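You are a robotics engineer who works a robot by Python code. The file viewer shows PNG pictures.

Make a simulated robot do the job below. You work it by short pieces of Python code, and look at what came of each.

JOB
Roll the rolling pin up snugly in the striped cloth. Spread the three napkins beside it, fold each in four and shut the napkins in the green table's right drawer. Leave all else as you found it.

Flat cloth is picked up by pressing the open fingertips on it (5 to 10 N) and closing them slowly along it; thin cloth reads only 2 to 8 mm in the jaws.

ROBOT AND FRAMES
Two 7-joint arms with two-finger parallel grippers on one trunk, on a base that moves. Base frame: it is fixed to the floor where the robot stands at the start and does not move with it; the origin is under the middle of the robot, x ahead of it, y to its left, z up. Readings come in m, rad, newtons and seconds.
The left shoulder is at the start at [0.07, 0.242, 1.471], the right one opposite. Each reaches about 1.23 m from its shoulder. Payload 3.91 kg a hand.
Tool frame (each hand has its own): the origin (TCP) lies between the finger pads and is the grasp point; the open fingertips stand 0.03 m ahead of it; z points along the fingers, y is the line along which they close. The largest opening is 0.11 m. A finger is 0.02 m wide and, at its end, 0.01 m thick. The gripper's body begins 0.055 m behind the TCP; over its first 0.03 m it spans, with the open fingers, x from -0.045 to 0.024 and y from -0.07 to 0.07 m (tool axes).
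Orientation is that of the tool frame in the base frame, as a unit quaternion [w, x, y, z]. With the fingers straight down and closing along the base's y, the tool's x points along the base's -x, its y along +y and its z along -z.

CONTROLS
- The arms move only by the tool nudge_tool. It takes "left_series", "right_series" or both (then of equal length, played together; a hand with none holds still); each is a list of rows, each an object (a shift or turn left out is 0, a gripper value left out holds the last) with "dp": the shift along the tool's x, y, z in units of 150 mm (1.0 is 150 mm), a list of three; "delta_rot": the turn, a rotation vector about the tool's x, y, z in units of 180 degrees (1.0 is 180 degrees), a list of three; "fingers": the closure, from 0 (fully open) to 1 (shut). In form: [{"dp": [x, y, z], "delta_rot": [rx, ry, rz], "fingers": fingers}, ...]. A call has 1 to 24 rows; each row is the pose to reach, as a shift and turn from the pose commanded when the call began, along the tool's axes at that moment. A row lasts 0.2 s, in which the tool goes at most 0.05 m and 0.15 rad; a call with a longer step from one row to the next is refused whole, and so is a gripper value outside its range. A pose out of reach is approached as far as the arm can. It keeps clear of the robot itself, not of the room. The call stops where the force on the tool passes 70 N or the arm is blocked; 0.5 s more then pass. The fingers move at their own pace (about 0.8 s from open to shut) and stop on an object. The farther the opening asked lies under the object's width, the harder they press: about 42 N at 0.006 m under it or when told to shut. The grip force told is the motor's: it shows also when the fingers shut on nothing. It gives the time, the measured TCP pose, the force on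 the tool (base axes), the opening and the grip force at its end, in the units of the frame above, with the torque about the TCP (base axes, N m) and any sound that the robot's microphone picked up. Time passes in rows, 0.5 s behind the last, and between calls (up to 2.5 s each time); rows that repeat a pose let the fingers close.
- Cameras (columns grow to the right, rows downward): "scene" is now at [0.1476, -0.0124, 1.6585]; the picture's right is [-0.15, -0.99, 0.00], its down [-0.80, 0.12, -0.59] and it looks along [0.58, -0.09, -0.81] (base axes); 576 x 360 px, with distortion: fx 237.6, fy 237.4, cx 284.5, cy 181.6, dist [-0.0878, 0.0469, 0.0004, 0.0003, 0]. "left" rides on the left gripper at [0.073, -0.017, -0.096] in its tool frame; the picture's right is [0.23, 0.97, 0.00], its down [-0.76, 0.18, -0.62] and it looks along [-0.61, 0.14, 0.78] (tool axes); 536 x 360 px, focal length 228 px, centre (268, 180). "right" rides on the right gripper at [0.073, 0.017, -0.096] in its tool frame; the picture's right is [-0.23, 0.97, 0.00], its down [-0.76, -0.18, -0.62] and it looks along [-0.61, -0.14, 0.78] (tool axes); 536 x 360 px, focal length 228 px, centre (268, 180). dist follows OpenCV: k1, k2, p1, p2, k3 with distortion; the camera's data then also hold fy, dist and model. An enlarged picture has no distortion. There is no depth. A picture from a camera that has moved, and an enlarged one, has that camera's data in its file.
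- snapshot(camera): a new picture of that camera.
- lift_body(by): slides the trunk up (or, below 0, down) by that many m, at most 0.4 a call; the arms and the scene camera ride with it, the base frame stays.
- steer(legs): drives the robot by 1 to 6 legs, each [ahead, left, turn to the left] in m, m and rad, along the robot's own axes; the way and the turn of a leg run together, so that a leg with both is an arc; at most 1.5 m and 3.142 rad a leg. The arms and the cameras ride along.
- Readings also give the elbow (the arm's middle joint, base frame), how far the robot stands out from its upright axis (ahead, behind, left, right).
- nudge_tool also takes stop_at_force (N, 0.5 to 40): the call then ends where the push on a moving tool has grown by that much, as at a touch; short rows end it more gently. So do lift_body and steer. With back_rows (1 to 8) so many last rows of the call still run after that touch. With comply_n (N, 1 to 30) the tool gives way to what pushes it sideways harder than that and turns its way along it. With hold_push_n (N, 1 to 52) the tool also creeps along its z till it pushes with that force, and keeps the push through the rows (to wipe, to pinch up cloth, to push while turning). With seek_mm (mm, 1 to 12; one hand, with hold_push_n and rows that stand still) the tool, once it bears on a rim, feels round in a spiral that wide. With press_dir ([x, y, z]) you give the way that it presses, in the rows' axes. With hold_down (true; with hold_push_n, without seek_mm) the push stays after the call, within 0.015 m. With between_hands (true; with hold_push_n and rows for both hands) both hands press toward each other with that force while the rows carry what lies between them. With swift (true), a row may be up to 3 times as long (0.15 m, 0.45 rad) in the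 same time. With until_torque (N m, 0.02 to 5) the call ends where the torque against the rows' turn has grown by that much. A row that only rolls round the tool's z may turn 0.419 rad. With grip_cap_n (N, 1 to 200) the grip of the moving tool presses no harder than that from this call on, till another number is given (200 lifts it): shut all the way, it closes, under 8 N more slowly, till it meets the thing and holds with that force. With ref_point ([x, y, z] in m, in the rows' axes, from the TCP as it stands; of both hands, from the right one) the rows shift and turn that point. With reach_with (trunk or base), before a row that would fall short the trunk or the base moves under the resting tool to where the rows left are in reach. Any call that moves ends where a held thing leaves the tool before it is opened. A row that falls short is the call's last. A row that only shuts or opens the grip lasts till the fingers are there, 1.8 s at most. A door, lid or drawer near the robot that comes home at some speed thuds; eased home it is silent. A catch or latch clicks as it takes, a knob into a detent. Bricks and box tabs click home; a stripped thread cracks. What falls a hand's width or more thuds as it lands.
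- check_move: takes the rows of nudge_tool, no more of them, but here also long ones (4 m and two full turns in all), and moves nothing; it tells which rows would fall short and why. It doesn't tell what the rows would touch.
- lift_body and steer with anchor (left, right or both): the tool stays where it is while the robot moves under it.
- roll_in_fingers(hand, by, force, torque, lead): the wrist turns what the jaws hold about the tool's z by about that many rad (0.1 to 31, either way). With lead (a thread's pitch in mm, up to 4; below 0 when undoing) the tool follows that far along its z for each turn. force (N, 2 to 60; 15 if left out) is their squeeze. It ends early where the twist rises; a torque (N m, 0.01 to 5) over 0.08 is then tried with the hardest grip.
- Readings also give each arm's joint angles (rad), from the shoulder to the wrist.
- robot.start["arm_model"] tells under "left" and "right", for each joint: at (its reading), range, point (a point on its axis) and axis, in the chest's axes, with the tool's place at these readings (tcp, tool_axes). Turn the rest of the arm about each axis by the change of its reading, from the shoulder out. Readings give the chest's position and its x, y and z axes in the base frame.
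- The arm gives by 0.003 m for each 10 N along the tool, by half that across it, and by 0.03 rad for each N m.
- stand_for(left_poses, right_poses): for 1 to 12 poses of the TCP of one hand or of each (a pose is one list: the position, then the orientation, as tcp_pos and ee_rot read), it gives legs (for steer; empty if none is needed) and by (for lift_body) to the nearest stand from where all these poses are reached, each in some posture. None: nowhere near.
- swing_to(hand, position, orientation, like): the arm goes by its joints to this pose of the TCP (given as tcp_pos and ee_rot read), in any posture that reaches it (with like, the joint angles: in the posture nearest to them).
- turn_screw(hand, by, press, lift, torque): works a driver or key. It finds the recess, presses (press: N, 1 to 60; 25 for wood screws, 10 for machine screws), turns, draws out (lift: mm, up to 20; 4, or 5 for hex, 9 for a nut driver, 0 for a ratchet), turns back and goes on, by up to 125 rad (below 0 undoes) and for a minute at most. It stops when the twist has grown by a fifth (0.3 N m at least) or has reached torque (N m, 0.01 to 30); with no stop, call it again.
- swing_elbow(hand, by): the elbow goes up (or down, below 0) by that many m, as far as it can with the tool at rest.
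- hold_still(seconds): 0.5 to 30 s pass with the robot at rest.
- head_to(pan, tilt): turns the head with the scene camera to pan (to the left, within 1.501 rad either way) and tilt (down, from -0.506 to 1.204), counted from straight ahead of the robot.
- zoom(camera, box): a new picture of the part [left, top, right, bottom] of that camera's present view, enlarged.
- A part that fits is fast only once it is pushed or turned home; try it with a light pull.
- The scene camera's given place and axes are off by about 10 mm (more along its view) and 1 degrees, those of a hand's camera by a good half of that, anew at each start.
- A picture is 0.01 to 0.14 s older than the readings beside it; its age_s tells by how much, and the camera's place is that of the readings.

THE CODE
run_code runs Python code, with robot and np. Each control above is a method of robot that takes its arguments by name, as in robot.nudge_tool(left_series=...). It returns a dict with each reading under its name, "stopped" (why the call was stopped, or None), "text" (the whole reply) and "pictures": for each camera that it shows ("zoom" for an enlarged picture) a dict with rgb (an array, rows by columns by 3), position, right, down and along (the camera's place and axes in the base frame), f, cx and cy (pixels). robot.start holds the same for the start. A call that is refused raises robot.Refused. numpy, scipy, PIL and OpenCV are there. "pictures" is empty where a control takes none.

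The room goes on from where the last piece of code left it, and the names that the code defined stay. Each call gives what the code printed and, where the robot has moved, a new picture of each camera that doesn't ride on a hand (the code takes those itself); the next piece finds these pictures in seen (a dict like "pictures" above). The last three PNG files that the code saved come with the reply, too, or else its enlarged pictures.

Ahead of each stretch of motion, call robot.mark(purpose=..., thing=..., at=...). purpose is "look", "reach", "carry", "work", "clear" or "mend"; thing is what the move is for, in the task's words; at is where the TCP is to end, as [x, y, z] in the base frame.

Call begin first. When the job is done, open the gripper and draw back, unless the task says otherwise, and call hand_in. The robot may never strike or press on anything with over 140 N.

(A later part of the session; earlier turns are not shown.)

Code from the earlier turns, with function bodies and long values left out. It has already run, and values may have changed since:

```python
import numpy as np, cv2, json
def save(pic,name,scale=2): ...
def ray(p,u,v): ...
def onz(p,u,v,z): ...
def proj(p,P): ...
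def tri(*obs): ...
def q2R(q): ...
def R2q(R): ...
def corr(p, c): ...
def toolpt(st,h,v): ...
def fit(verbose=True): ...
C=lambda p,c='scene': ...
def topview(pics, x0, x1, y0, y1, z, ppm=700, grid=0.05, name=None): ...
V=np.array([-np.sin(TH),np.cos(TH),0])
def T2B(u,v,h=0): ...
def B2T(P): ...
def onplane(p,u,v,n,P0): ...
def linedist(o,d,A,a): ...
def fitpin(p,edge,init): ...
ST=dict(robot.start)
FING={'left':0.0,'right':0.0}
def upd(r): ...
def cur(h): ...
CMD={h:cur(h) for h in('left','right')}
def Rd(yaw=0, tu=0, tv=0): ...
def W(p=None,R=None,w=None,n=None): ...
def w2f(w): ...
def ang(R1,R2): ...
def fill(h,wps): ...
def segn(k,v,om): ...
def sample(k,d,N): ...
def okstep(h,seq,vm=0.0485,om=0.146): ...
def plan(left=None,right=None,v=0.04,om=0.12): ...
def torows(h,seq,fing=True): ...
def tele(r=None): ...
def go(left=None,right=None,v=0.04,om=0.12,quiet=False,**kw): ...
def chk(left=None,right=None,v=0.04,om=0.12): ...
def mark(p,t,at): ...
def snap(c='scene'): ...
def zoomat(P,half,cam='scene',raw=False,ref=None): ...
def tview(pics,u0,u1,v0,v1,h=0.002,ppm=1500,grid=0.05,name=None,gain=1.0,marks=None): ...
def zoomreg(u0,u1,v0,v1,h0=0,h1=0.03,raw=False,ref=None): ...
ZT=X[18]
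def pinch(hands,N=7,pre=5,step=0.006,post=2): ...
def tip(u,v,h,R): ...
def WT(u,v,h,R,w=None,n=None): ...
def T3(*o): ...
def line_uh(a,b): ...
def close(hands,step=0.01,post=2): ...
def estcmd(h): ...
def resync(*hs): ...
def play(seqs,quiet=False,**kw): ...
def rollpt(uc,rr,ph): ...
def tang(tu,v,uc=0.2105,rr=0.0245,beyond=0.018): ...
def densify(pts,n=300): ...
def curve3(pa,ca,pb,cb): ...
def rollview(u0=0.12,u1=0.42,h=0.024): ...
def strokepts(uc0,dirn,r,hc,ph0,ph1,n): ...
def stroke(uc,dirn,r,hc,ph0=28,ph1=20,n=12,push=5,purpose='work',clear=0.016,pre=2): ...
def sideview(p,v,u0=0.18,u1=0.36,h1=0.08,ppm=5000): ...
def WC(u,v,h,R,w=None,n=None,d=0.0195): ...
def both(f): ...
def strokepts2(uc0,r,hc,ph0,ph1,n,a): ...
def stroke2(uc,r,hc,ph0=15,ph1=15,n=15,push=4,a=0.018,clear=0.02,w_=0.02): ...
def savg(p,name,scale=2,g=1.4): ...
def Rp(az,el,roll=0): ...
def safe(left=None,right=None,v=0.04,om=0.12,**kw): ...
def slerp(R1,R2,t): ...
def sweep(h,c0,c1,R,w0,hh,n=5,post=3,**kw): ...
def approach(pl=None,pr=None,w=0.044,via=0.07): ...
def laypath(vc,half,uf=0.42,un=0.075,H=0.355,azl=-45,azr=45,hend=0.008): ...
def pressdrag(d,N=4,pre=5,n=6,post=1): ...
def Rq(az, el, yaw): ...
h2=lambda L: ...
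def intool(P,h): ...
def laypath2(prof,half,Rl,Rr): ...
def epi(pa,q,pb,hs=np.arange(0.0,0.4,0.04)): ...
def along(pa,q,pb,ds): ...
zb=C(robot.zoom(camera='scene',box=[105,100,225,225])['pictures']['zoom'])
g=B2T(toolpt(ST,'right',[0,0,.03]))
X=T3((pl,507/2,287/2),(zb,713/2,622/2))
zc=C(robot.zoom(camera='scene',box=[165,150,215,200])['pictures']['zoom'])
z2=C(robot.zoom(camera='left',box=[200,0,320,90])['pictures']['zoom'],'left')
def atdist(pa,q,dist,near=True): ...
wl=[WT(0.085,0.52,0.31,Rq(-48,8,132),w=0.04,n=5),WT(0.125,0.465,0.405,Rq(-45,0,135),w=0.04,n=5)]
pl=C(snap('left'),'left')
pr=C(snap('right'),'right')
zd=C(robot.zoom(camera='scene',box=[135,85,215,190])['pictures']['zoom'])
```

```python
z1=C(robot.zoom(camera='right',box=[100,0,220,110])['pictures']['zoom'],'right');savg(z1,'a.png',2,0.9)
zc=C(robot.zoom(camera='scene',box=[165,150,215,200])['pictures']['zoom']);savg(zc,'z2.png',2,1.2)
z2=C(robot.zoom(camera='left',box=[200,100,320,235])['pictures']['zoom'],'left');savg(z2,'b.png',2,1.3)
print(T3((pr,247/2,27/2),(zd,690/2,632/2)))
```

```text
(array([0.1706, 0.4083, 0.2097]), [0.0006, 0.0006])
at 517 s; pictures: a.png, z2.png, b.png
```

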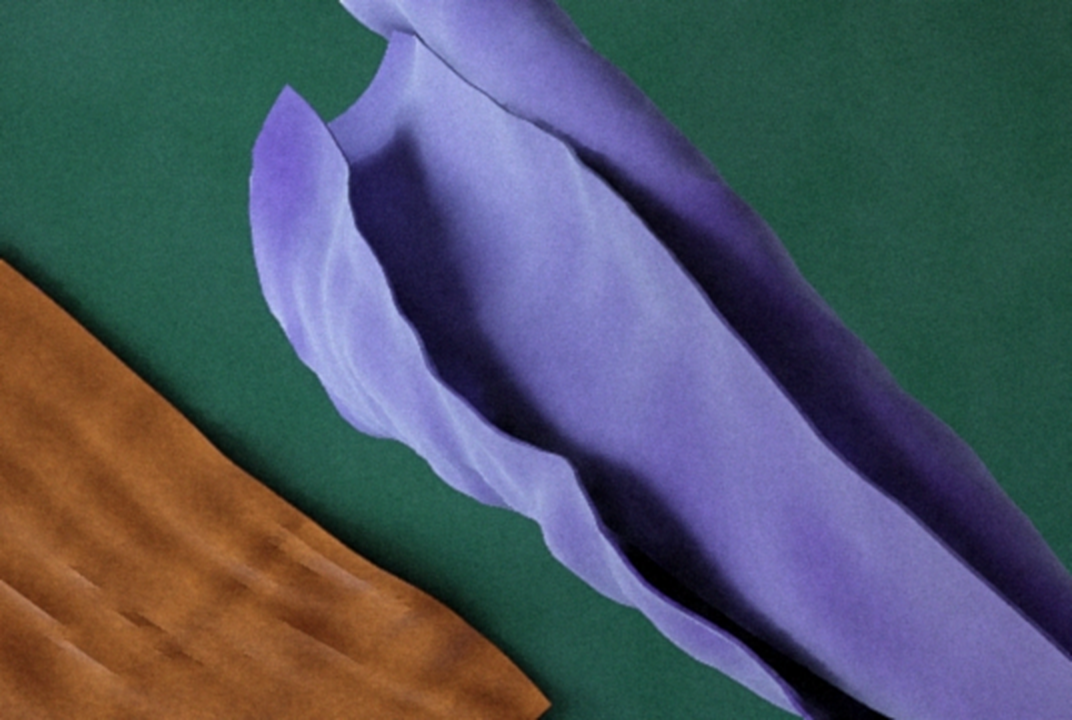

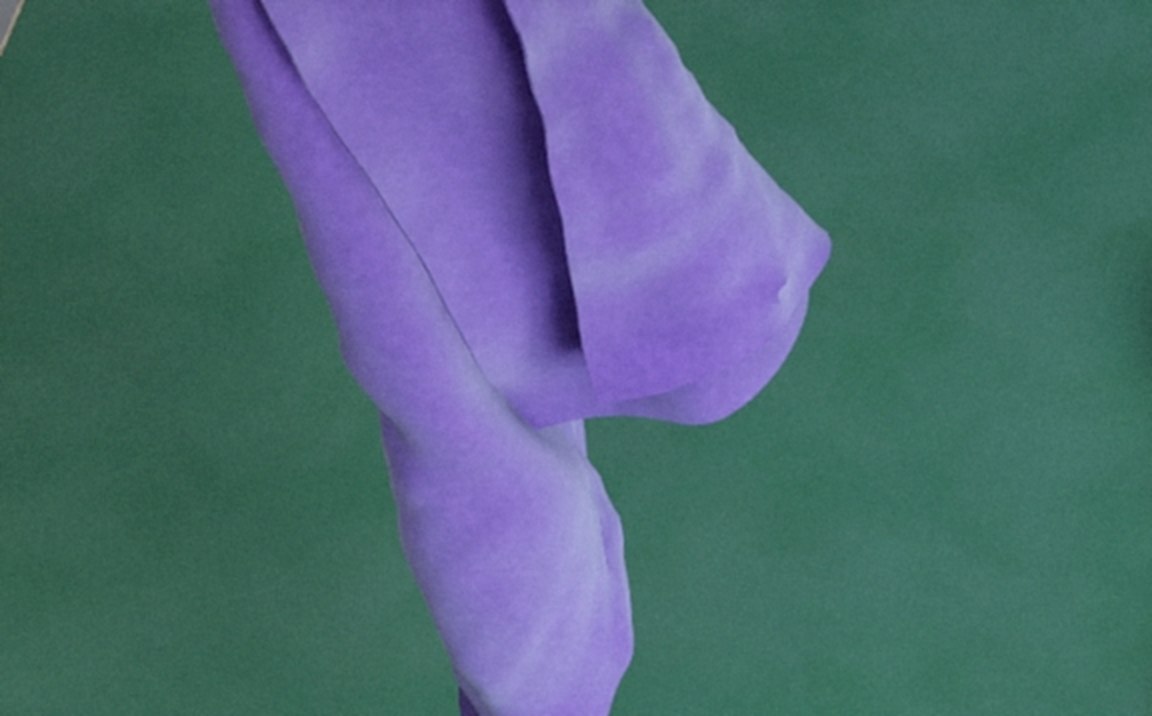

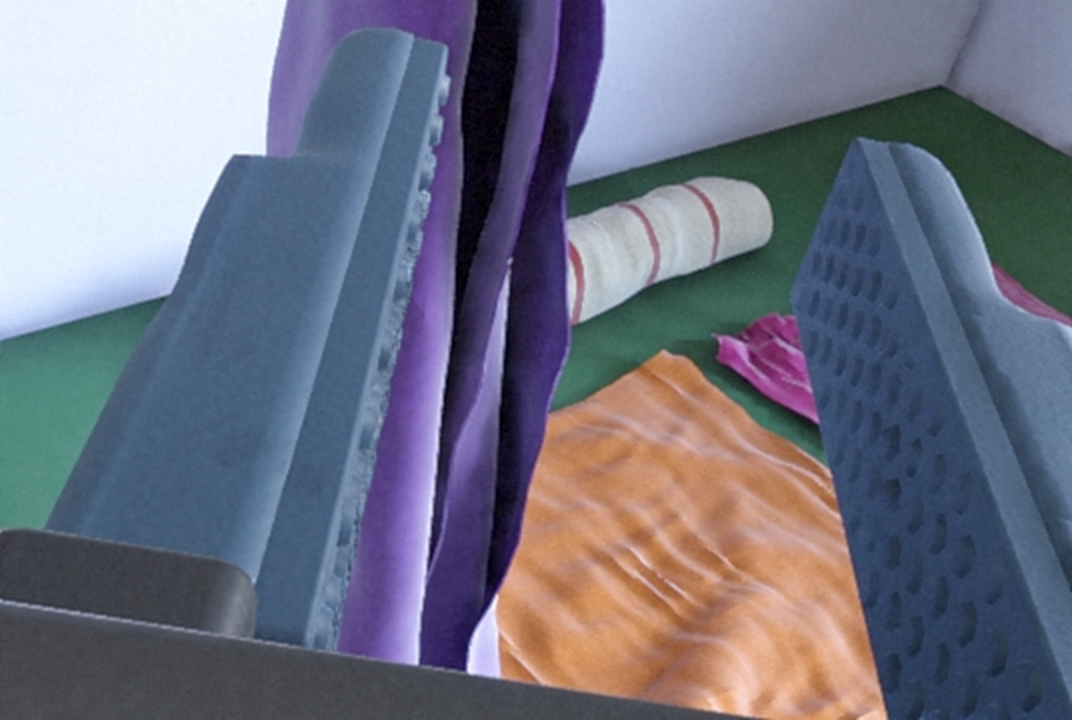

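```python
print('D',T3((z1,288/2,85/2),(zc,593/2,402/2)),'C',T3((z1,393/2,32/2),(zc,538/2,428/2)))
print('D vertical edge');curve3(z1,h2([(325,122),(348,165),(355,225),(390,290),(430,365)]),zc,h2([(593,402),(580,340),(566,250),(548,150),(525,50),(505,0)]))
print('D bottom edge');curve3(z1,h2([(270,115),(254,150),(249,200),(258,270)]),zc,h2([(593,402),(650,394),(700,380),(750,345),(782,300)]))
print('C bottom edge');curve3(z1,h2([(380,70),(355,105),(330,123)]),zc,h2([(538,428),(580,419),(630,417),(700,425),(750,400),(795,345)]))
print('C vertical edge');curve3(z1,h2([(415,36),(500,104),(570,145),(700,295)]),zc,h2([(538,428),(500,400),(470,350),(420,255),(345,140),(300,70),(262,0)]))
print('body',T3((z1,345/2,8/2),(zc,600/2,480/2)))
```

```text
D (array([0.1698, 0.4075, 0.2073]), [0.0008, 0.0008]) C (array([0.1809, 0.4323, 0.1794]), [0.0001, 0.0001])
D vertical edge
[325. 122.] [array([0.175, 0.407, 0.221])]
[348. 165.] [array([0.178, 0.405, 0.237])]
[355. 225.] [array([0.177, 0.399, 0.266])]
[390. 290.] [array([0.181, 0.396, 0.287])]
[430. 365.] [array([0.184, 0.392, 0.313])]
D bottom edge
[270. 115.] [array([0.173, 0.4  , 0.205])]
[254. 150.] [array([0.175, 0.393, 0.204])]
[249. 200.] [array([0.181, 0.385, 0.201])]
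[258. 270.] [array([0.191, 0.377, 0.202])]
C bottom edge
[380.  70.] [array([0.185, 0.425, 0.177])]
[355. 105.] [array([0.187, 0.416, 0.175])]
[330. 123.] [array([0.187, 0.409, 0.176])]
C vertical edge
[415.  36.] [array([0.185, 0.436, 0.174]), array([0.173, 0.432, 0.225])]
[500. 104.] [array([0.178, 0.434, 0.263]), array([0.176, 0.433, 0.27 ])]
[570. 145.] [array([0.177, 0.435, 0.301]), array([0.174, 0.434, 0.312])]
[700. 295.] []
body (array([0.1801, 0.427 , 0.1554]), [0.0025, 0.0025])
at 517 s; pictures: none, as the robot has not moved
```

```python
az=-48;R=Rq(az,4,az+180);d=np.array([np.cos(np.radians(az)),np.sin(np.radians(az))]);nn=np.array([-d[1],d[0]]);Dc=np.array([0.1705,0.4075])-0.0082*nn
P=lambda t:(Dc+d*t)
wl=[WT(*P(-0.055),0.25,R,w=0.028,n=5),WT(*P(-0.028),0.2155,R,n=3),WT(*P(0.019),0.2145,R,n=6)]
mark('reach','purple napkin',wl[-1]['p'])
r=safe(left=wl)
z2=C(robot.zoom(camera='left',box=[215,85,355,205])['pictures']['zoom'],'left');savg(z2,'b.png',2,1.3)
z1=C(robot.zoom(camera='right',box=[85,0,185,70])['pictures']['zoom'],'right');savg(z1,'a.png',2,0.9)
zc=C(robot.zoom(camera='scene',box=[165,150,215,200])['pictures']['zoom']);savg(zc,'z2.png',2,1.2)
```

```text
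l T [0.1566 0.4097 0.2167] F [-1.7  0.7  1.5] w 0.0288 g 0.1 elb [-0.47  0.5   0.14] q [-0.29  0.26  0.22  2.07  1.63 -0.94  1.93]
  r T [0.1877 0.4064 0.5443] F [ 0.4  0.1 -0.3] w 0.0018 g 18.3 elb [ 0.11 -0.06  0.38] q [ 0.99 -0.08 -0.96  1.95  0.66 -1.83  1.67]
at 521 s; pictures: scene, b.png, a.png, z2.png
```

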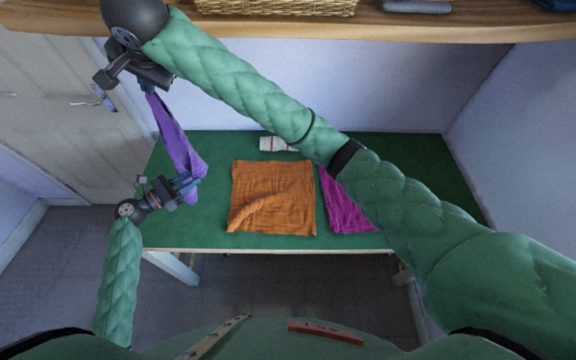

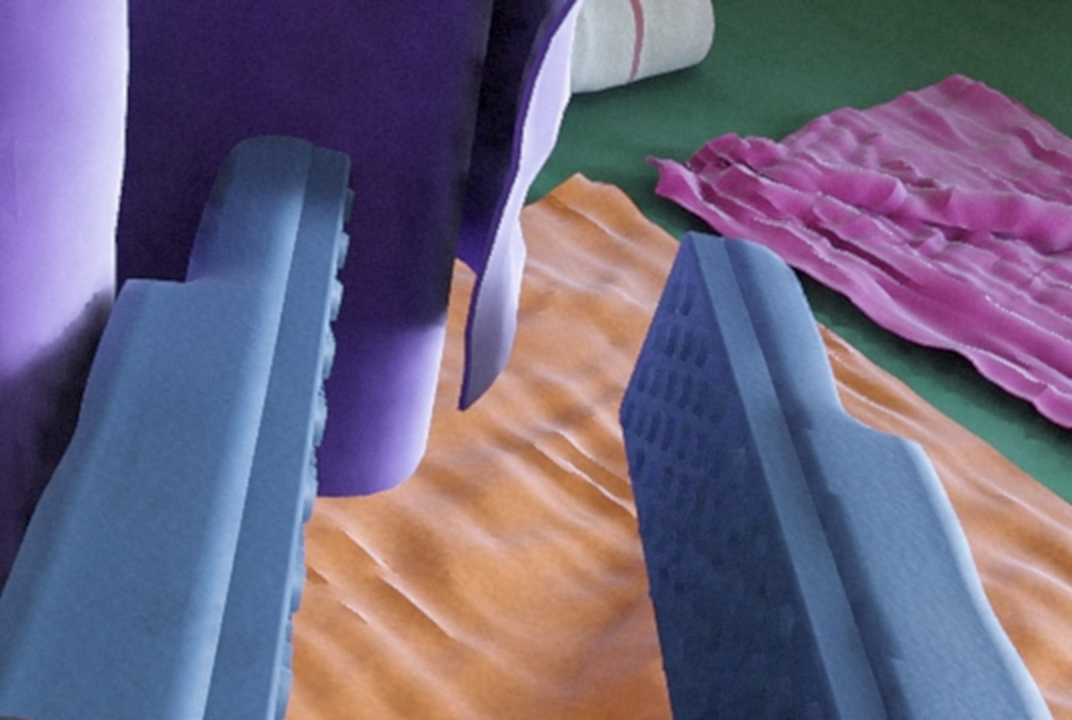

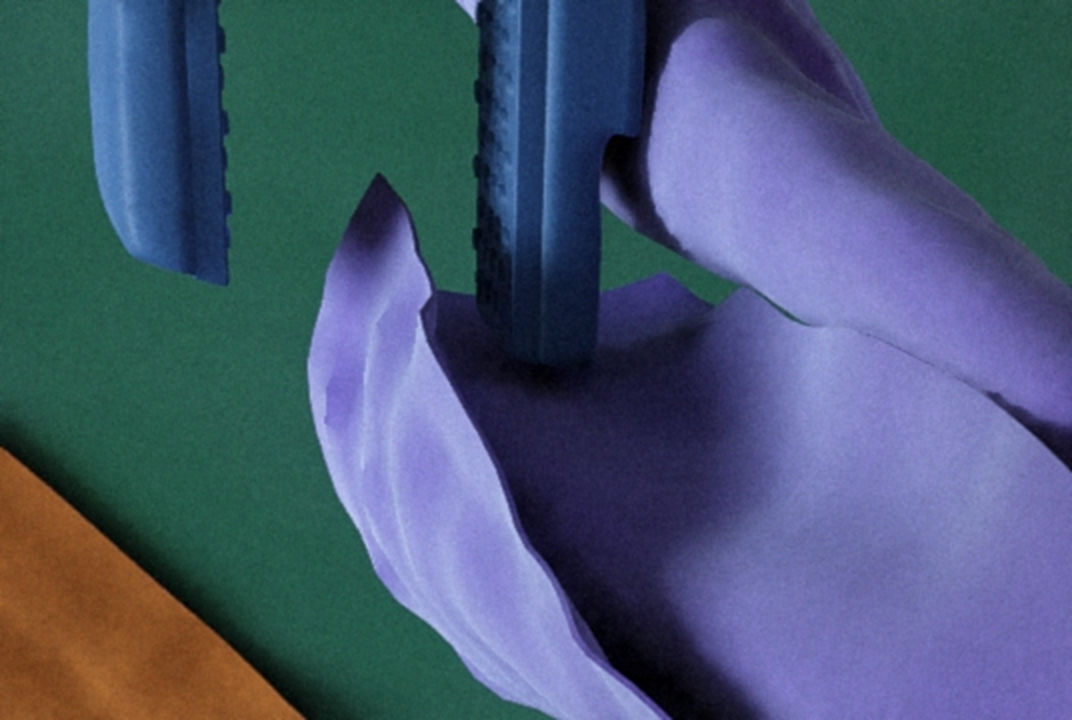

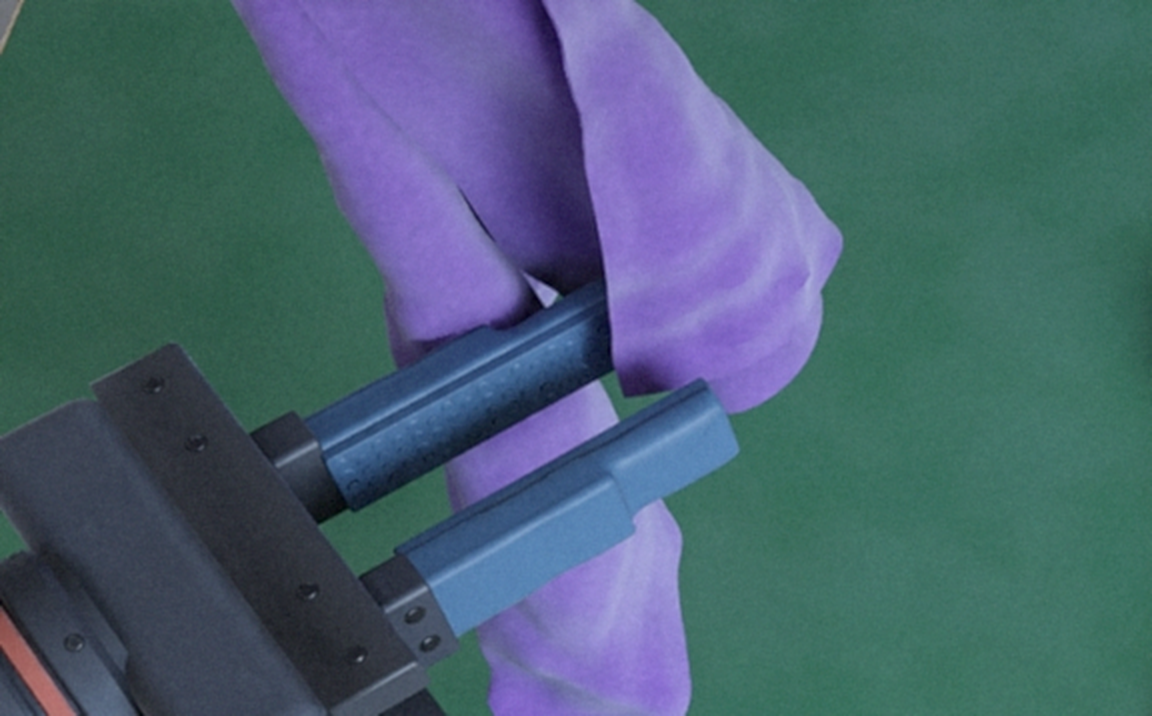

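```python
p,R=CMD['left'];f0=FING['left']
fs=list(np.linspace(f0,1,5)[1:])+[1.0,1.0];ks=[0.3,0.7,1,1,1,1]
r=play({'left':[(p+R@np.array([0,-0.001,0.003])*k,R,f) for k,f in zip(ks,fs)]})
z2=C(robot.zoom(camera='left',box=[215,85,355,205])['pictures']['zoom'],'left');savg(z2,'b.png',2,1.3)
z1=C(robot.zoom(camera='right',box=[85,0,185,70])['pictures']['zoom'],'right');savg(z1,'a.png',2,0.9)
```

```text
l T [0.1595 0.4086 0.2163] F [-1.6  0.8  1.4] w 0.0018 g 28.2 elb [-0.46  0.51  0.14] q [-0.28  0.27  0.22  2.07  1.62 -0.94  1.93]
  r T [0.1876 0.4065 0.5444] F [ 0.4  0.1 -0.5] w 0.0018 g 18.4 elb [ 0.11 -0.06  0.38] q [ 0.99 -0.08 -0.96  1.95  0.66 -1.83  1.67]
at 523 s; pictures: scene, b.png, a.png
```

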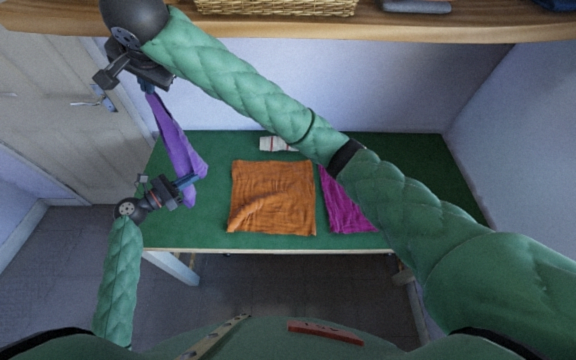

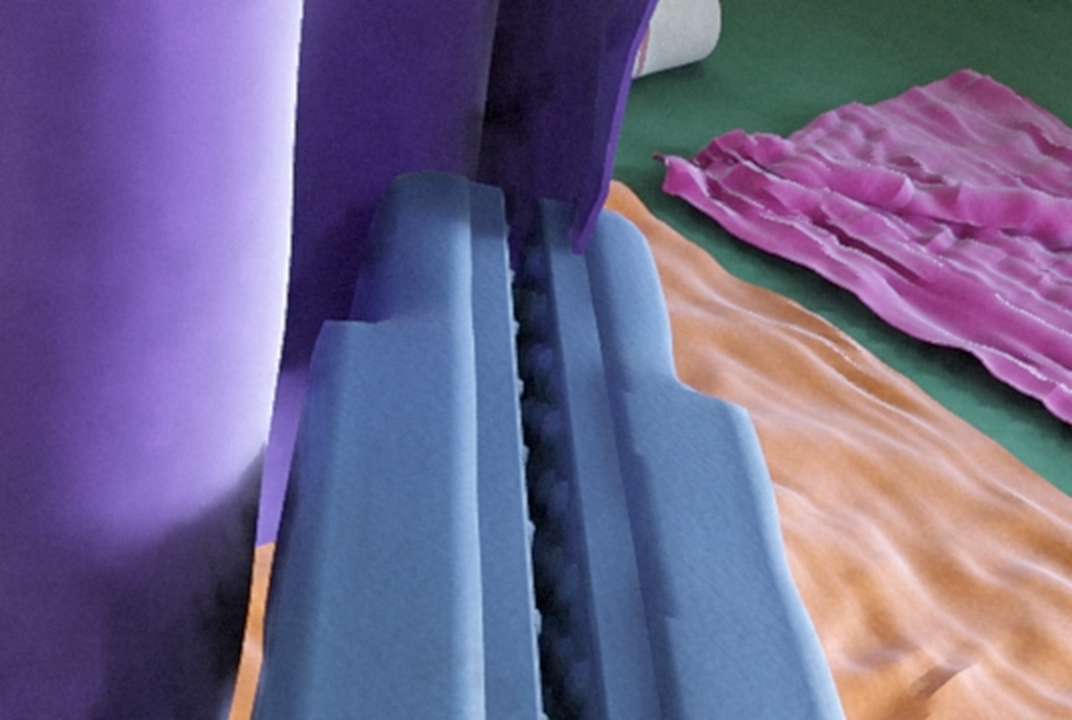

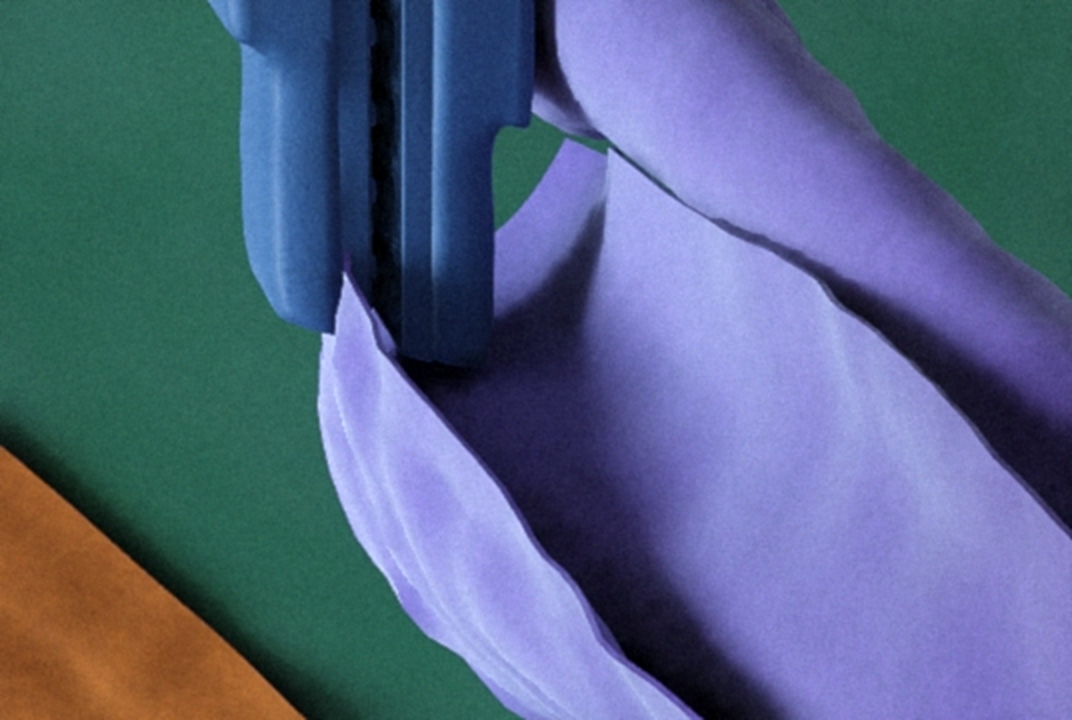

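```python
def sidelay(dv,yr,yl=175,half=0.148,uc=0.215):
    pre=[((0.10,0.45,0.27,-55,20,140),(0.24,0.42,0.47,45,50,-55)),((0.07,0.52,0.36,-75,38,160),(0.33,0.50,0.39,40,42,(yr-55)/2))]
    prof=[(0.60,0.375,42,-85),(0.68,0.345,42,-85),(0.645,0.27,52,-85),(0.555,0.165,66,-80),(0.45,0.07,82,-60),(0.375,0.022,90,0),(0.36,0.012,85,60)]
    wl=[WT(a[0],a[1]-dv*k,a[2],Rq(*a[3:])) for (a,b),k in zip(pre,(0.4,0.8))]+[WT(uc-half,v-dv,h,Rq(az,el,yl)) for v,h,el,az in prof]
    wr=[WT(b[0],b[1]-dv*k,b[2],Rq(*b[3:])) for (a,b),k in zip(pre,(0.4,0.8))]+[WT(uc+half,v-dv,h,Rq(35,min(el,65),yr)) for v,h,el,az in prof]
    return wl,wr
for dv,yr in((0,-110),(0,-125),(0.15,-125),(0.15,-140),(0.28,-140),(0.28,-155)):
    print(dv,yr,end=': ');chk(*sidelay(dv,yr))
```

```text
0 -110: 35 rows; left hand would fall short: row 12, 13, 15, 16, 17, 18, 19, 20, 21, 22, 23, 24 (row 12: joint 1, 7 at its end (1 is at the shoulder); short by 0.021 m and 0.105 rad; another posture of the arm reaches the last pose; with reach_with the robot looks for a place from which the rows are in reach)
right hand would fall short: row 13, 14, 15, 16, 17, 18 (row 13: the arm would meet the robot's body; short by 0.053 m and 0.07 rad; another posture of the arm reaches the last pose; with reach_with the robot looks for a place from which the rows are in reach)
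0 -125: 36 rows; left hand would fall short: row 12, 13, 14, 16, 17, 18, 19, 20, 21, 22, 23, 24 (row 12: joint 1, 7 at its end (1 is at the shoulder); short by 0.024 m and 0.122 rad; another posture of the arm reaches the last pose; with reach_with the robot looks for a place from which the rows are in reach)
right hand would fall short: row 12, 13, 14, 15, 16, 17, 18, 19, 20, 21, 22 (row 12: the arm would meet the robot's body; short by 0.022 m and 0.122 rad; another posture of the arm reaches the last pose; with reach_with the robot looks for a place from which the rows are in reach)
0.15 -125: 34 rows; left hand would fall short: row 19, 20, 21, 22, 23, 24 (row 19: joint 2, 5 at its end (1 is at the shoulder); short by 0.03 m and 0.07 rad; another posture of the arm reaches the last pose; with reach_with the robot looks for a place from which the rows are in reach)
right hand would fall short: row 13, 14, 15, 16, 17 (row 13: the arm would meet the robot's body; short by 0.009 m and 0.052 rad; another posture of the arm reaches the last pose; with reach_with the robot looks for a place from which the rows are in reach)
0.15 -140: 33 rows; left hand would fall short: row 19, 20, 21, 22, 23, 24 (row 19: joint 2, 5 at its end (1 is at the shoulder); short by 0.011 m and 0.035 rad; another posture of the arm reaches the last pose; with reach_with the robot looks for a place from which the rows are in reach)
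right hand would fall short: row 13, 14, 15, 16, 17, 18, 19, 20, 21 (row 13: the arm would meet the robot's body; short by 0.039 m and 0.279 rad; another posture of the arm reaches the last pose; with reach_with the robot looks for a place from which the rows are in reach)
0.28 -140: 33 rows; left hand would fall short: row 9, 10, 11, 12, 13, 14, 15, 16, 17, 18, 19, 20, 21, 22, 23, 24 (row 9: joint 6, 7 at its end (1 is at the shoulder); short by 0.017 m and 0.122 rad; another posture of the arm reaches the last pose; with reach_with the robot looks for a place from which the rows are in reach)
right hand would fall short: row 13, 14, 15, 16, 17, 18 (row 13: the arm would meet the robot's body; short by 0.007 m and 0.052 rad; another posture of the arm reaches the last pose; with reach_with the robot looks for a place from which the rows are in reach)
0.28 -155: 40 rows; left hand would fall short: row 9, 10, 11, 12, 13, 14, 15, 16, 17, 18, 19, 20, 21, 22, 23, 24 (row 9: joint 6, 7 at its end (1 is at the shoulder); short by 0.021 m and 0.14 rad; another posture of the arm reaches the last pose; with reach_with the robot looks for a place from which the rows are in reach)
right hand would fall short: row 13, 14, 15, 16, 17, 18, 19, 20, 21, 22 (row 13: the arm would meet the robot's body; short by 0.006 m and 0.07 rad; another posture of the arm reaches the last pose; with reach_with the robot looks for a place from which the rows are in reach)
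at 523 s; pictures: scene
```

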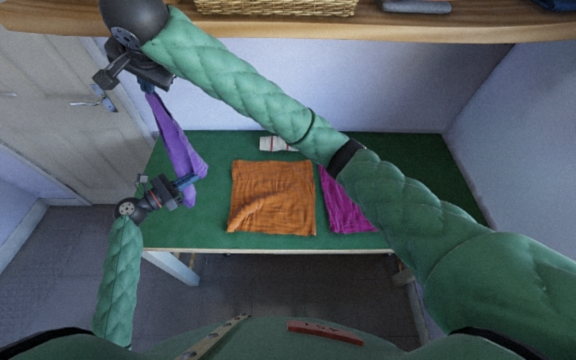

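```python
def reach_txt(left=None,right=None):
    seqs=plan(left,right,0.04,0.12);N=len(next(iter(seqs.values())))
    ii=np.unique(np.linspace(0,N-1,min(N,24)).round().astype(int))
    return robot.check_move(**{h+'_series':torows(h,[s[i] for i in ii]) for h,s in seqs.items()})['text']
prof=[(0.60,0.375,42),(0.68,0.345,42),(0.645,0.27,52),(0.555,0.165,66),(0.45,0.07,80),(0.375,0.022,88),(0.36,0.012,90)]
import re
def short(t): return 'OK' if 'every row' in t else re.sub(r'; another.*|\(1 is at the shoulder\)','',t)[22:150]
for dv in(0.18,0.26):
  for az in(-40,-65):
    for yl in(130,155):
        wl=[WT(0.10,0.45-dv*.4,0.27,Rq(-50,20,135)),WT(0.07,0.52-dv*.8,0.36,Rq(az,38,yl))]+[WT(0.067,v-dv,h,Rq(az,el,yl)) for v,h,el in prof]
        print('L',dv,az,yl,short(reach_txt(wl)))
  for az in(50,70):
    for yr in(-120,-135,-150):
        wr=[WT(0.24,0.42-dv*.4,0.47,Rq(48,50,-55)),WT(0.33,0.50-dv*.8,0.39,Rq(az,42,(yr-55)/2))]+[WT(0.363,v-dv,h,Rq(az,min(el,68),yr)) for v,h,el in prof]
        print('R',dv,az,yr,short(reach_txt(None,wr)))
```

```text
L 0.18 -40 130 hort: row 6, 7, 8, 9 (row 6: joint 4 at its end ; short by 0.003 m and 0.017 rad
L 0.18 -40 155 hort: row 7, 8, 9, 10 (row 7: joint 4 at its end ; short by 0.02 m and 0.087 rad
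L 0.18 -65 130 OK
L 0.18 -65 155 hort: row 8, 9, 10, 11 (row 8: joint 6, 7 at its end ; short by 0.006 m and 0.035 rad
R 0.18 50 -120 OK
R 0.18 50 -135 short: row 13, 14, 15, 16, 17, 18, 19 (row 13: the arm would meet the robot's body; short by 0.005 m and 0.035 rad
R 0.18 50 -150 short: row 13, 14, 15, 16, 17, 18, 19, 20, 21, 22, 23 (row 13: the arm would meet the robot's body; short by 0.02 m and 0.209 ra
R 0.18 70 -120 OK
R 0.18 70 -135 short: row 14, 15, 16, 17, 18, 19 (row 14: the arm would meet the robot's body; short by 0.019 m and 0.122 rad
R 0.18 70 -150 short: row 13, 14, 15, 16, 17, 18, 19, 20, 21, 22 (row 13: the arm would meet the robot's body; short by 0.009 m and 0.105 rad
L 0.26 -40 130 hort: row 6, 7, 8, 9, 10, 11, 12 (row 6: joint 4 at its end ; short by 0.01 m and 0.035 rad
L 0.26 -40 155 hort: row 7, 8, 9, 10, 11, 12, 13, 23, 24 (row 7: joint 4 at its end ; short by 0.029 m and 0.105 rad
L 0.26 -65 130 OK
L 0.26 -65 155 hort: row 9, 10, 11, 12, 23, 24 (row 9: joint 4, 6, 7 at its end ; short by 0.03 m and 0.105 rad
R 0.26 50 -120 OK
R 0.26 50 -135 short: row 14, 15, 16, 17 (row 14: the arm would meet the robot's body; short by 0.027 m and 0.052 rad
R 0.26 50 -150 short: row 13, 14, 15, 16, 17, 18, 19, 20, 21 (row 13: the arm would meet the robot's body; short by 0.005 m and 0.052 rad
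R 0.26 70 -120 OK
R 0.26 70 -135 short: row 14, 15, 16, 17 (row 14: the arm would meet the robot's body; short by 0.005 m and 0.035 rad
R 0.26 70 -150 short: row 14, 15, 16, 17, 18, 19, 20, 21 (row 14: the arm would meet the robot's body; short by 0.026 m and 0.262 rad
at 523 s; pictures: scene
```

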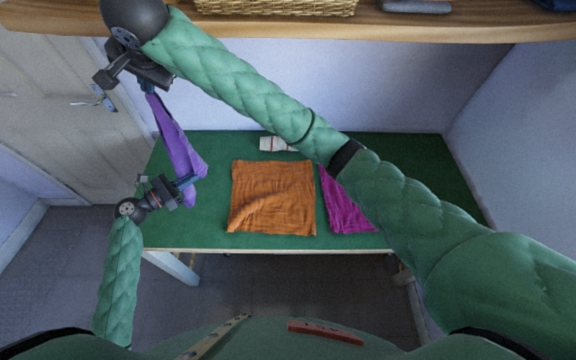

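```python
wl=[WT(0.135,0.42,0.25,Rq(-50,10,132),n=4),WT(0.075,0.44,0.345,Rq(-60,26,132),n=6),WT(0.06,0.45,0.385,Rq(-65,38,132),n=6)]
wr=[WT(0.21,0.42,0.515,Rq(48,52,-40),n=4),WT(0.25,0.43,0.46,Rq(50,46,-78),n=6),WT(0.325,0.44,0.385,Rq(52,42,-112),n=6)]
chk(wl,wr)
mark('carry','purple napkin',wl[-1]['p'])
r=safe(left=wl,right=wr);print(ST['stands out'])
pl=C(snap('left'),'left');pr=C(snap('right'),'right')
im=np.hstack([pl['rgb'],pr['rgb']]);savg({'rgb':im},'h.png',1.5,1.2)
zs=zoomreg(0.02,0.4,0.33,0.56,0.0,0.42);savg(zs,'z.png',2,1.4)
```

```text
16 rows; every row is in reach
  l T [0.0494 0.4721 0.4022] F [-0.7  0.7  1.1] w 0.0018 g 28.5 elb [-0.44  0.76  0.31] q [-0.35  0.82  0.43  2.43  1.61 -1.32  2.81]
  r T [0.3096 0.4216 0.4046] F [ 0.4  0.  -0.1] w 0.0018 g 18.4 elb [-0.04  0.01  0.23] q [ 0.58 -0.21 -0.69  1.75  0.31 -1.46  2.84]
[0.76, 0.27, 0.75, 0.32]
at 527 s; pictures: scene, h.png, z.png
```

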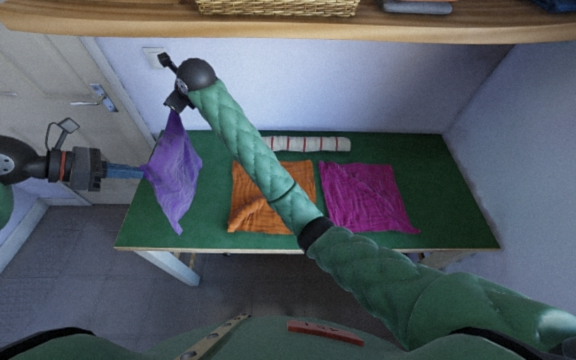

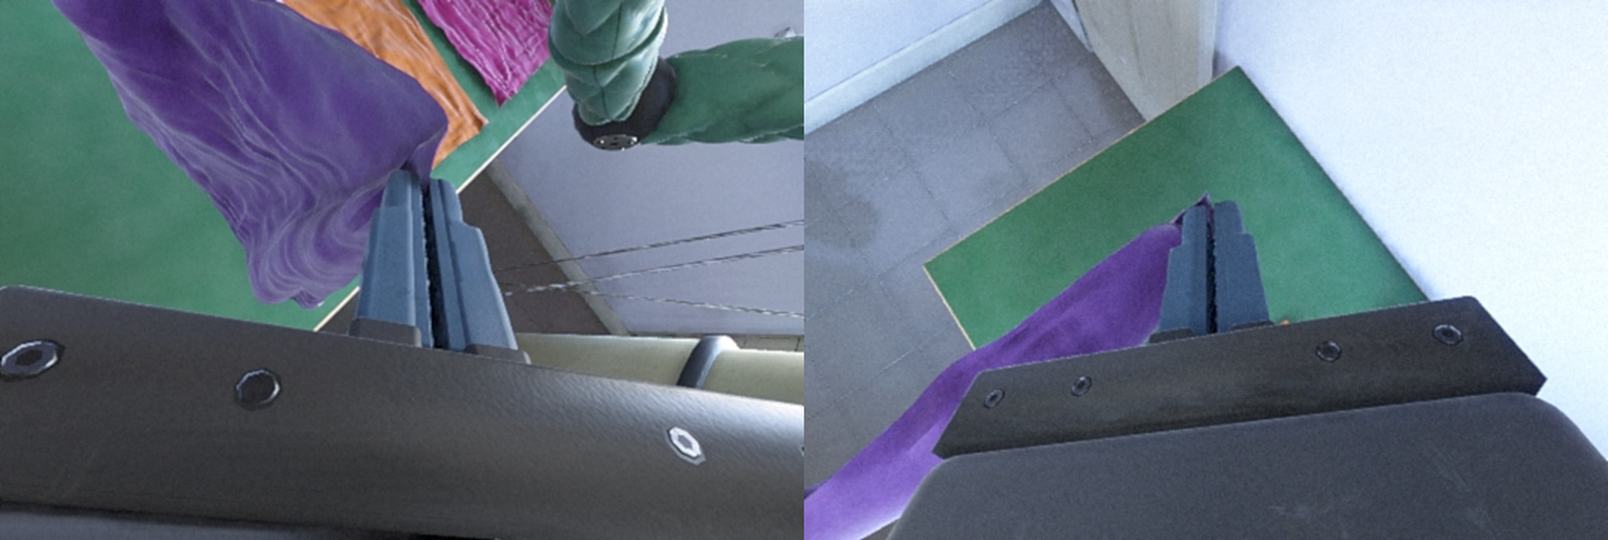

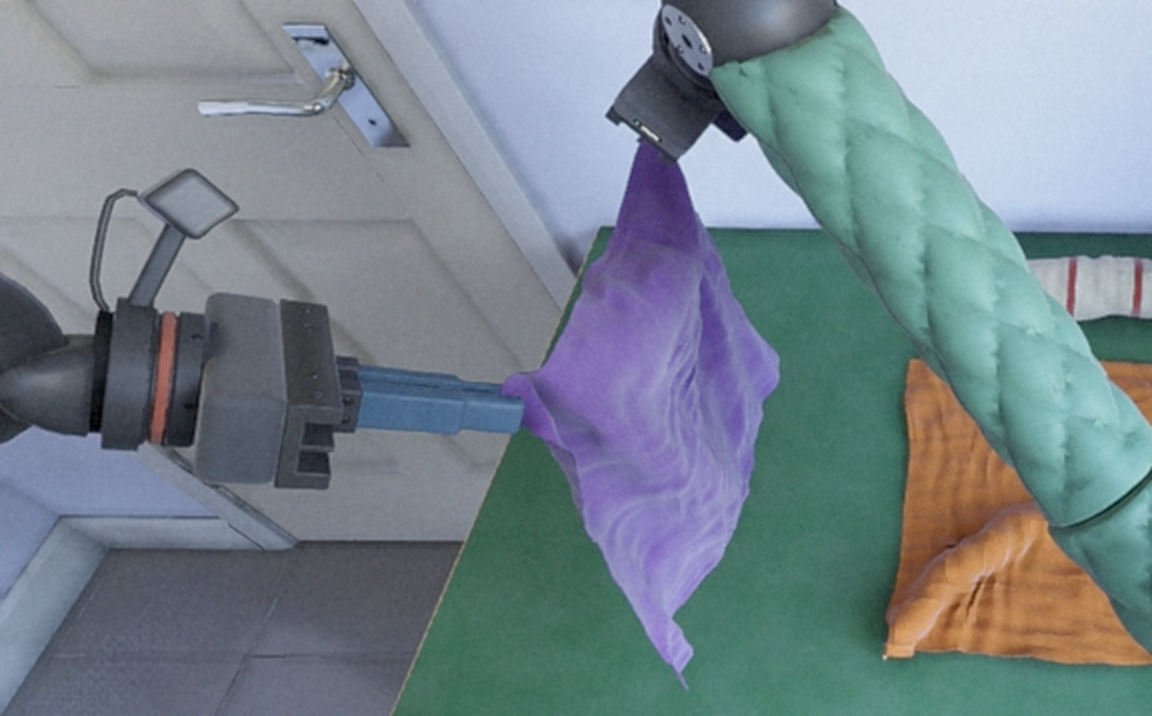

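```python
wr=[WT(0.385,0.45,0.375,Rq(52,42,-115),n=5)]
mark('work','purple napkin',wr[-1]['p'])
r=safe(right=wr,stop_at_force=1.8)
a,b=B2T(toolpt(ST,'left',[0,0,.03])),B2T(toolpt(ST,'right',[0,0,.03]));print(a,b,np.linalg.norm(a-b))
print(ST['robot x, y, heading'],B2T([*ST['robot x, y, heading'][:2],0]))
mark('carry','purple napkin',np.array(ST['left_tcp_pos'])+0.2*V)
r=upd(robot.steer(legs=[[0.0,0.20,0.0]]));resync();tele(r);print(B2T([*ST['robot x, y, heading'][:2],0]),np.degrees(ST['robot x, y, heading'][2]))
a,b=B2T(toolpt(ST,'left',[0,0,.03])),B2T(toolpt(ST,'right',[0,0,.03]));print(a,b,np.linalg.norm(a-b))
zs=zoomreg(0.02,0.4,0.55,0.76,0.0,0.42);savg(zs,'z.png',2,1.4)
pl=C(snap('left'),'left');pr=C(snap('right'),'right')
im=np.hstack([pl['rgb'],pr['rgb']]);savg({'rgb':im},'h.png',1.5,1.2)
```

```text
l T [0.0491 0.472  0.403 ] F [-0.3  0.7  1.2] w 0.0018 g 28.0 elb [-0.44  0.76  0.31] q [-0.34  0.83  0.43  2.43  1.6  -1.32  2.82]
  r T [0.3534 0.4299 0.3982] F [-0.2  0.1 -0.1] w 0.0018 g 18.5 elb [-0.03  0.02  0.25] q [ 0.62 -0.24 -0.65  1.63  0.33 -1.41  2.82]
  STOPPED: stopped in row 4 (right hand): the force on the tool changed by as much as was asked; the commanded pose now lies on the row's line, as far along as the tool got
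[0.0591 0.4505 0.3845] [0.367  0.4474 0.378 ] 0.3079776935390102
[0.3829, 0.3202, 0.147] [-0.426   0.1132 -0.8213]
  l T [0.0515 0.6698 0.4023] F [-0.4  0.6  1.2] w 0.0018 g 27.6 elb [-0.44  0.96  0.31] q [-0.35  0.83  0.43  2.43  1.6  -1.32  2.81]
  r T [0.3557 0.6264 0.3977] F [-0.2  0.2 -0.1] w 0.0018 g 18.3 elb [-0.    0.18  0.26] q [ 0.68 -0.17 -0.73  1.63  0.39 -1.38  2.92]
[-0.4247  0.3081 -0.8213] 8.193296470370772
[0.0615 0.6483 0.3839] [0.3694 0.6437 0.3775] 0.3080055371776936
at 534 s; pictures: scene, z.png, h.png
```

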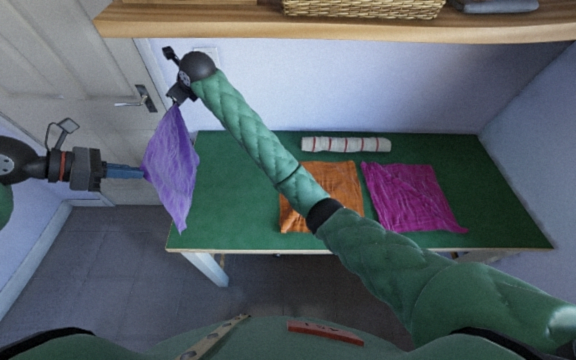

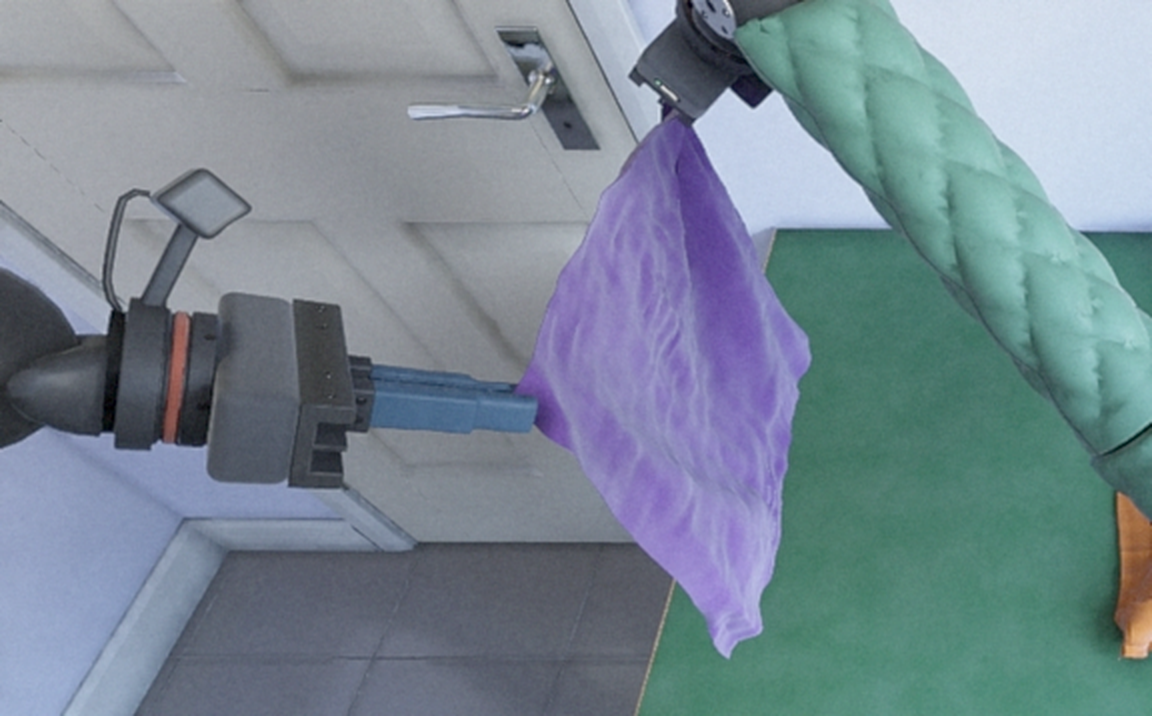

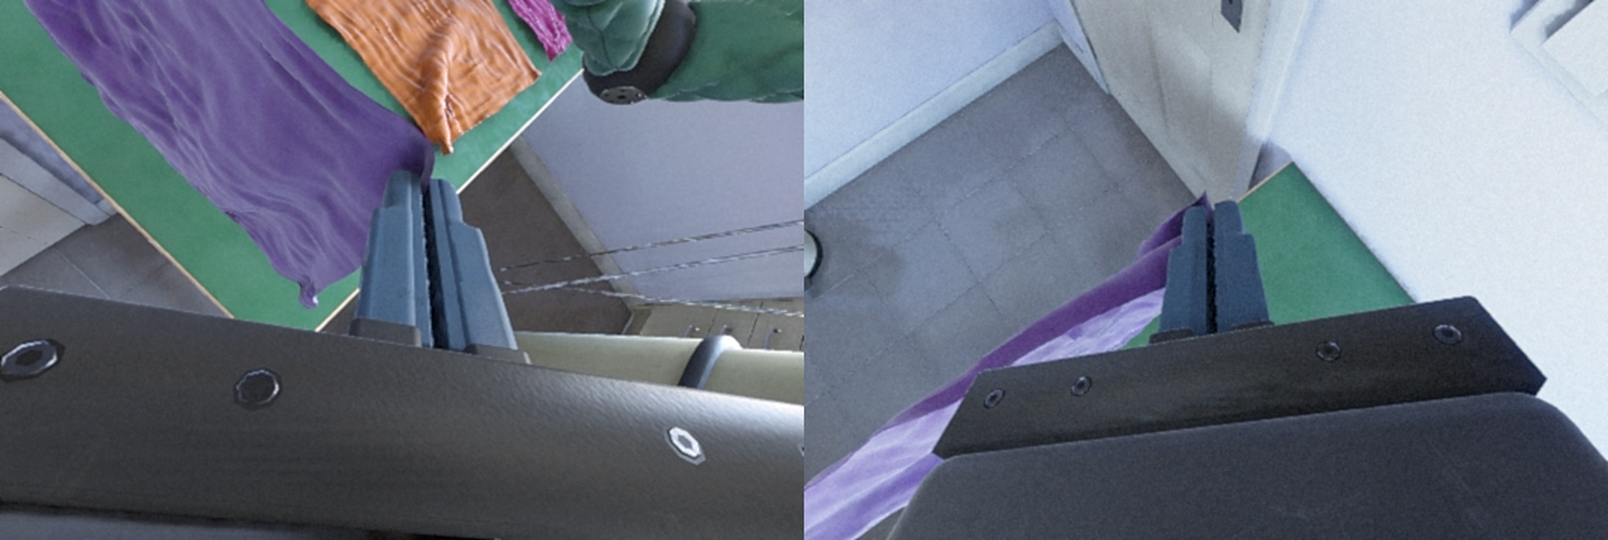

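```python
pl=C(snap('left'),'left');zs=zoomreg(0.02,0.4,0.55,0.76,0.0,0.42);savg(zs,'z.png',2,1.4);savg(pl,'a.png',2,1.4)
print(T3((pl,310/1.5,303/1.5),(zs,727/2,657/2)))
o,d=ray(zs,808/2,360/2)
for hh in(0.03,0.05,0.07,0.09): print(np.round(B2T(o+d*(ZT+hh-o[2])/d[2]),3))
prof=[(0.675,0.345,42,4),(0.642,0.27,52,4),(0.552,0.165,66,4),(0.45,0.07,78,4),(0.375,0.022,86,4),(0.36,0.012,88,2)]
for yl,yr in((132,-115),(140,-120),(150,-125)):
    wl=[WT(0.068,v,h,Rq(-65,el,132+(yl-132)*min(1,i/3)),n=n) for i,(v,h,el,n) in enumerate(prof)]
    wr=[WT(0.376,v,h,Rq(52,min(el,66),-115+(yr+115)*min(1,i/3)),n=n) for i,(v,h,el,n) in enumerate(prof)]
    print(yl,yr,reach_txt(wl,wr)[:400])
```

```text
(array([0.0447, 0.6506, 0.0431]), [0.0071, 0.0071])
[0.384 0.643 0.03 ]
[0.368 0.634 0.05 ]
[0.352 0.626 0.07 ]
[0.336 0.618 0.09 ]
132 -115 every row is in reach
140 -120 every row is in reach
150 -125 every row is in reach
at 536 s; pictures: scene, z.png, a.png
```

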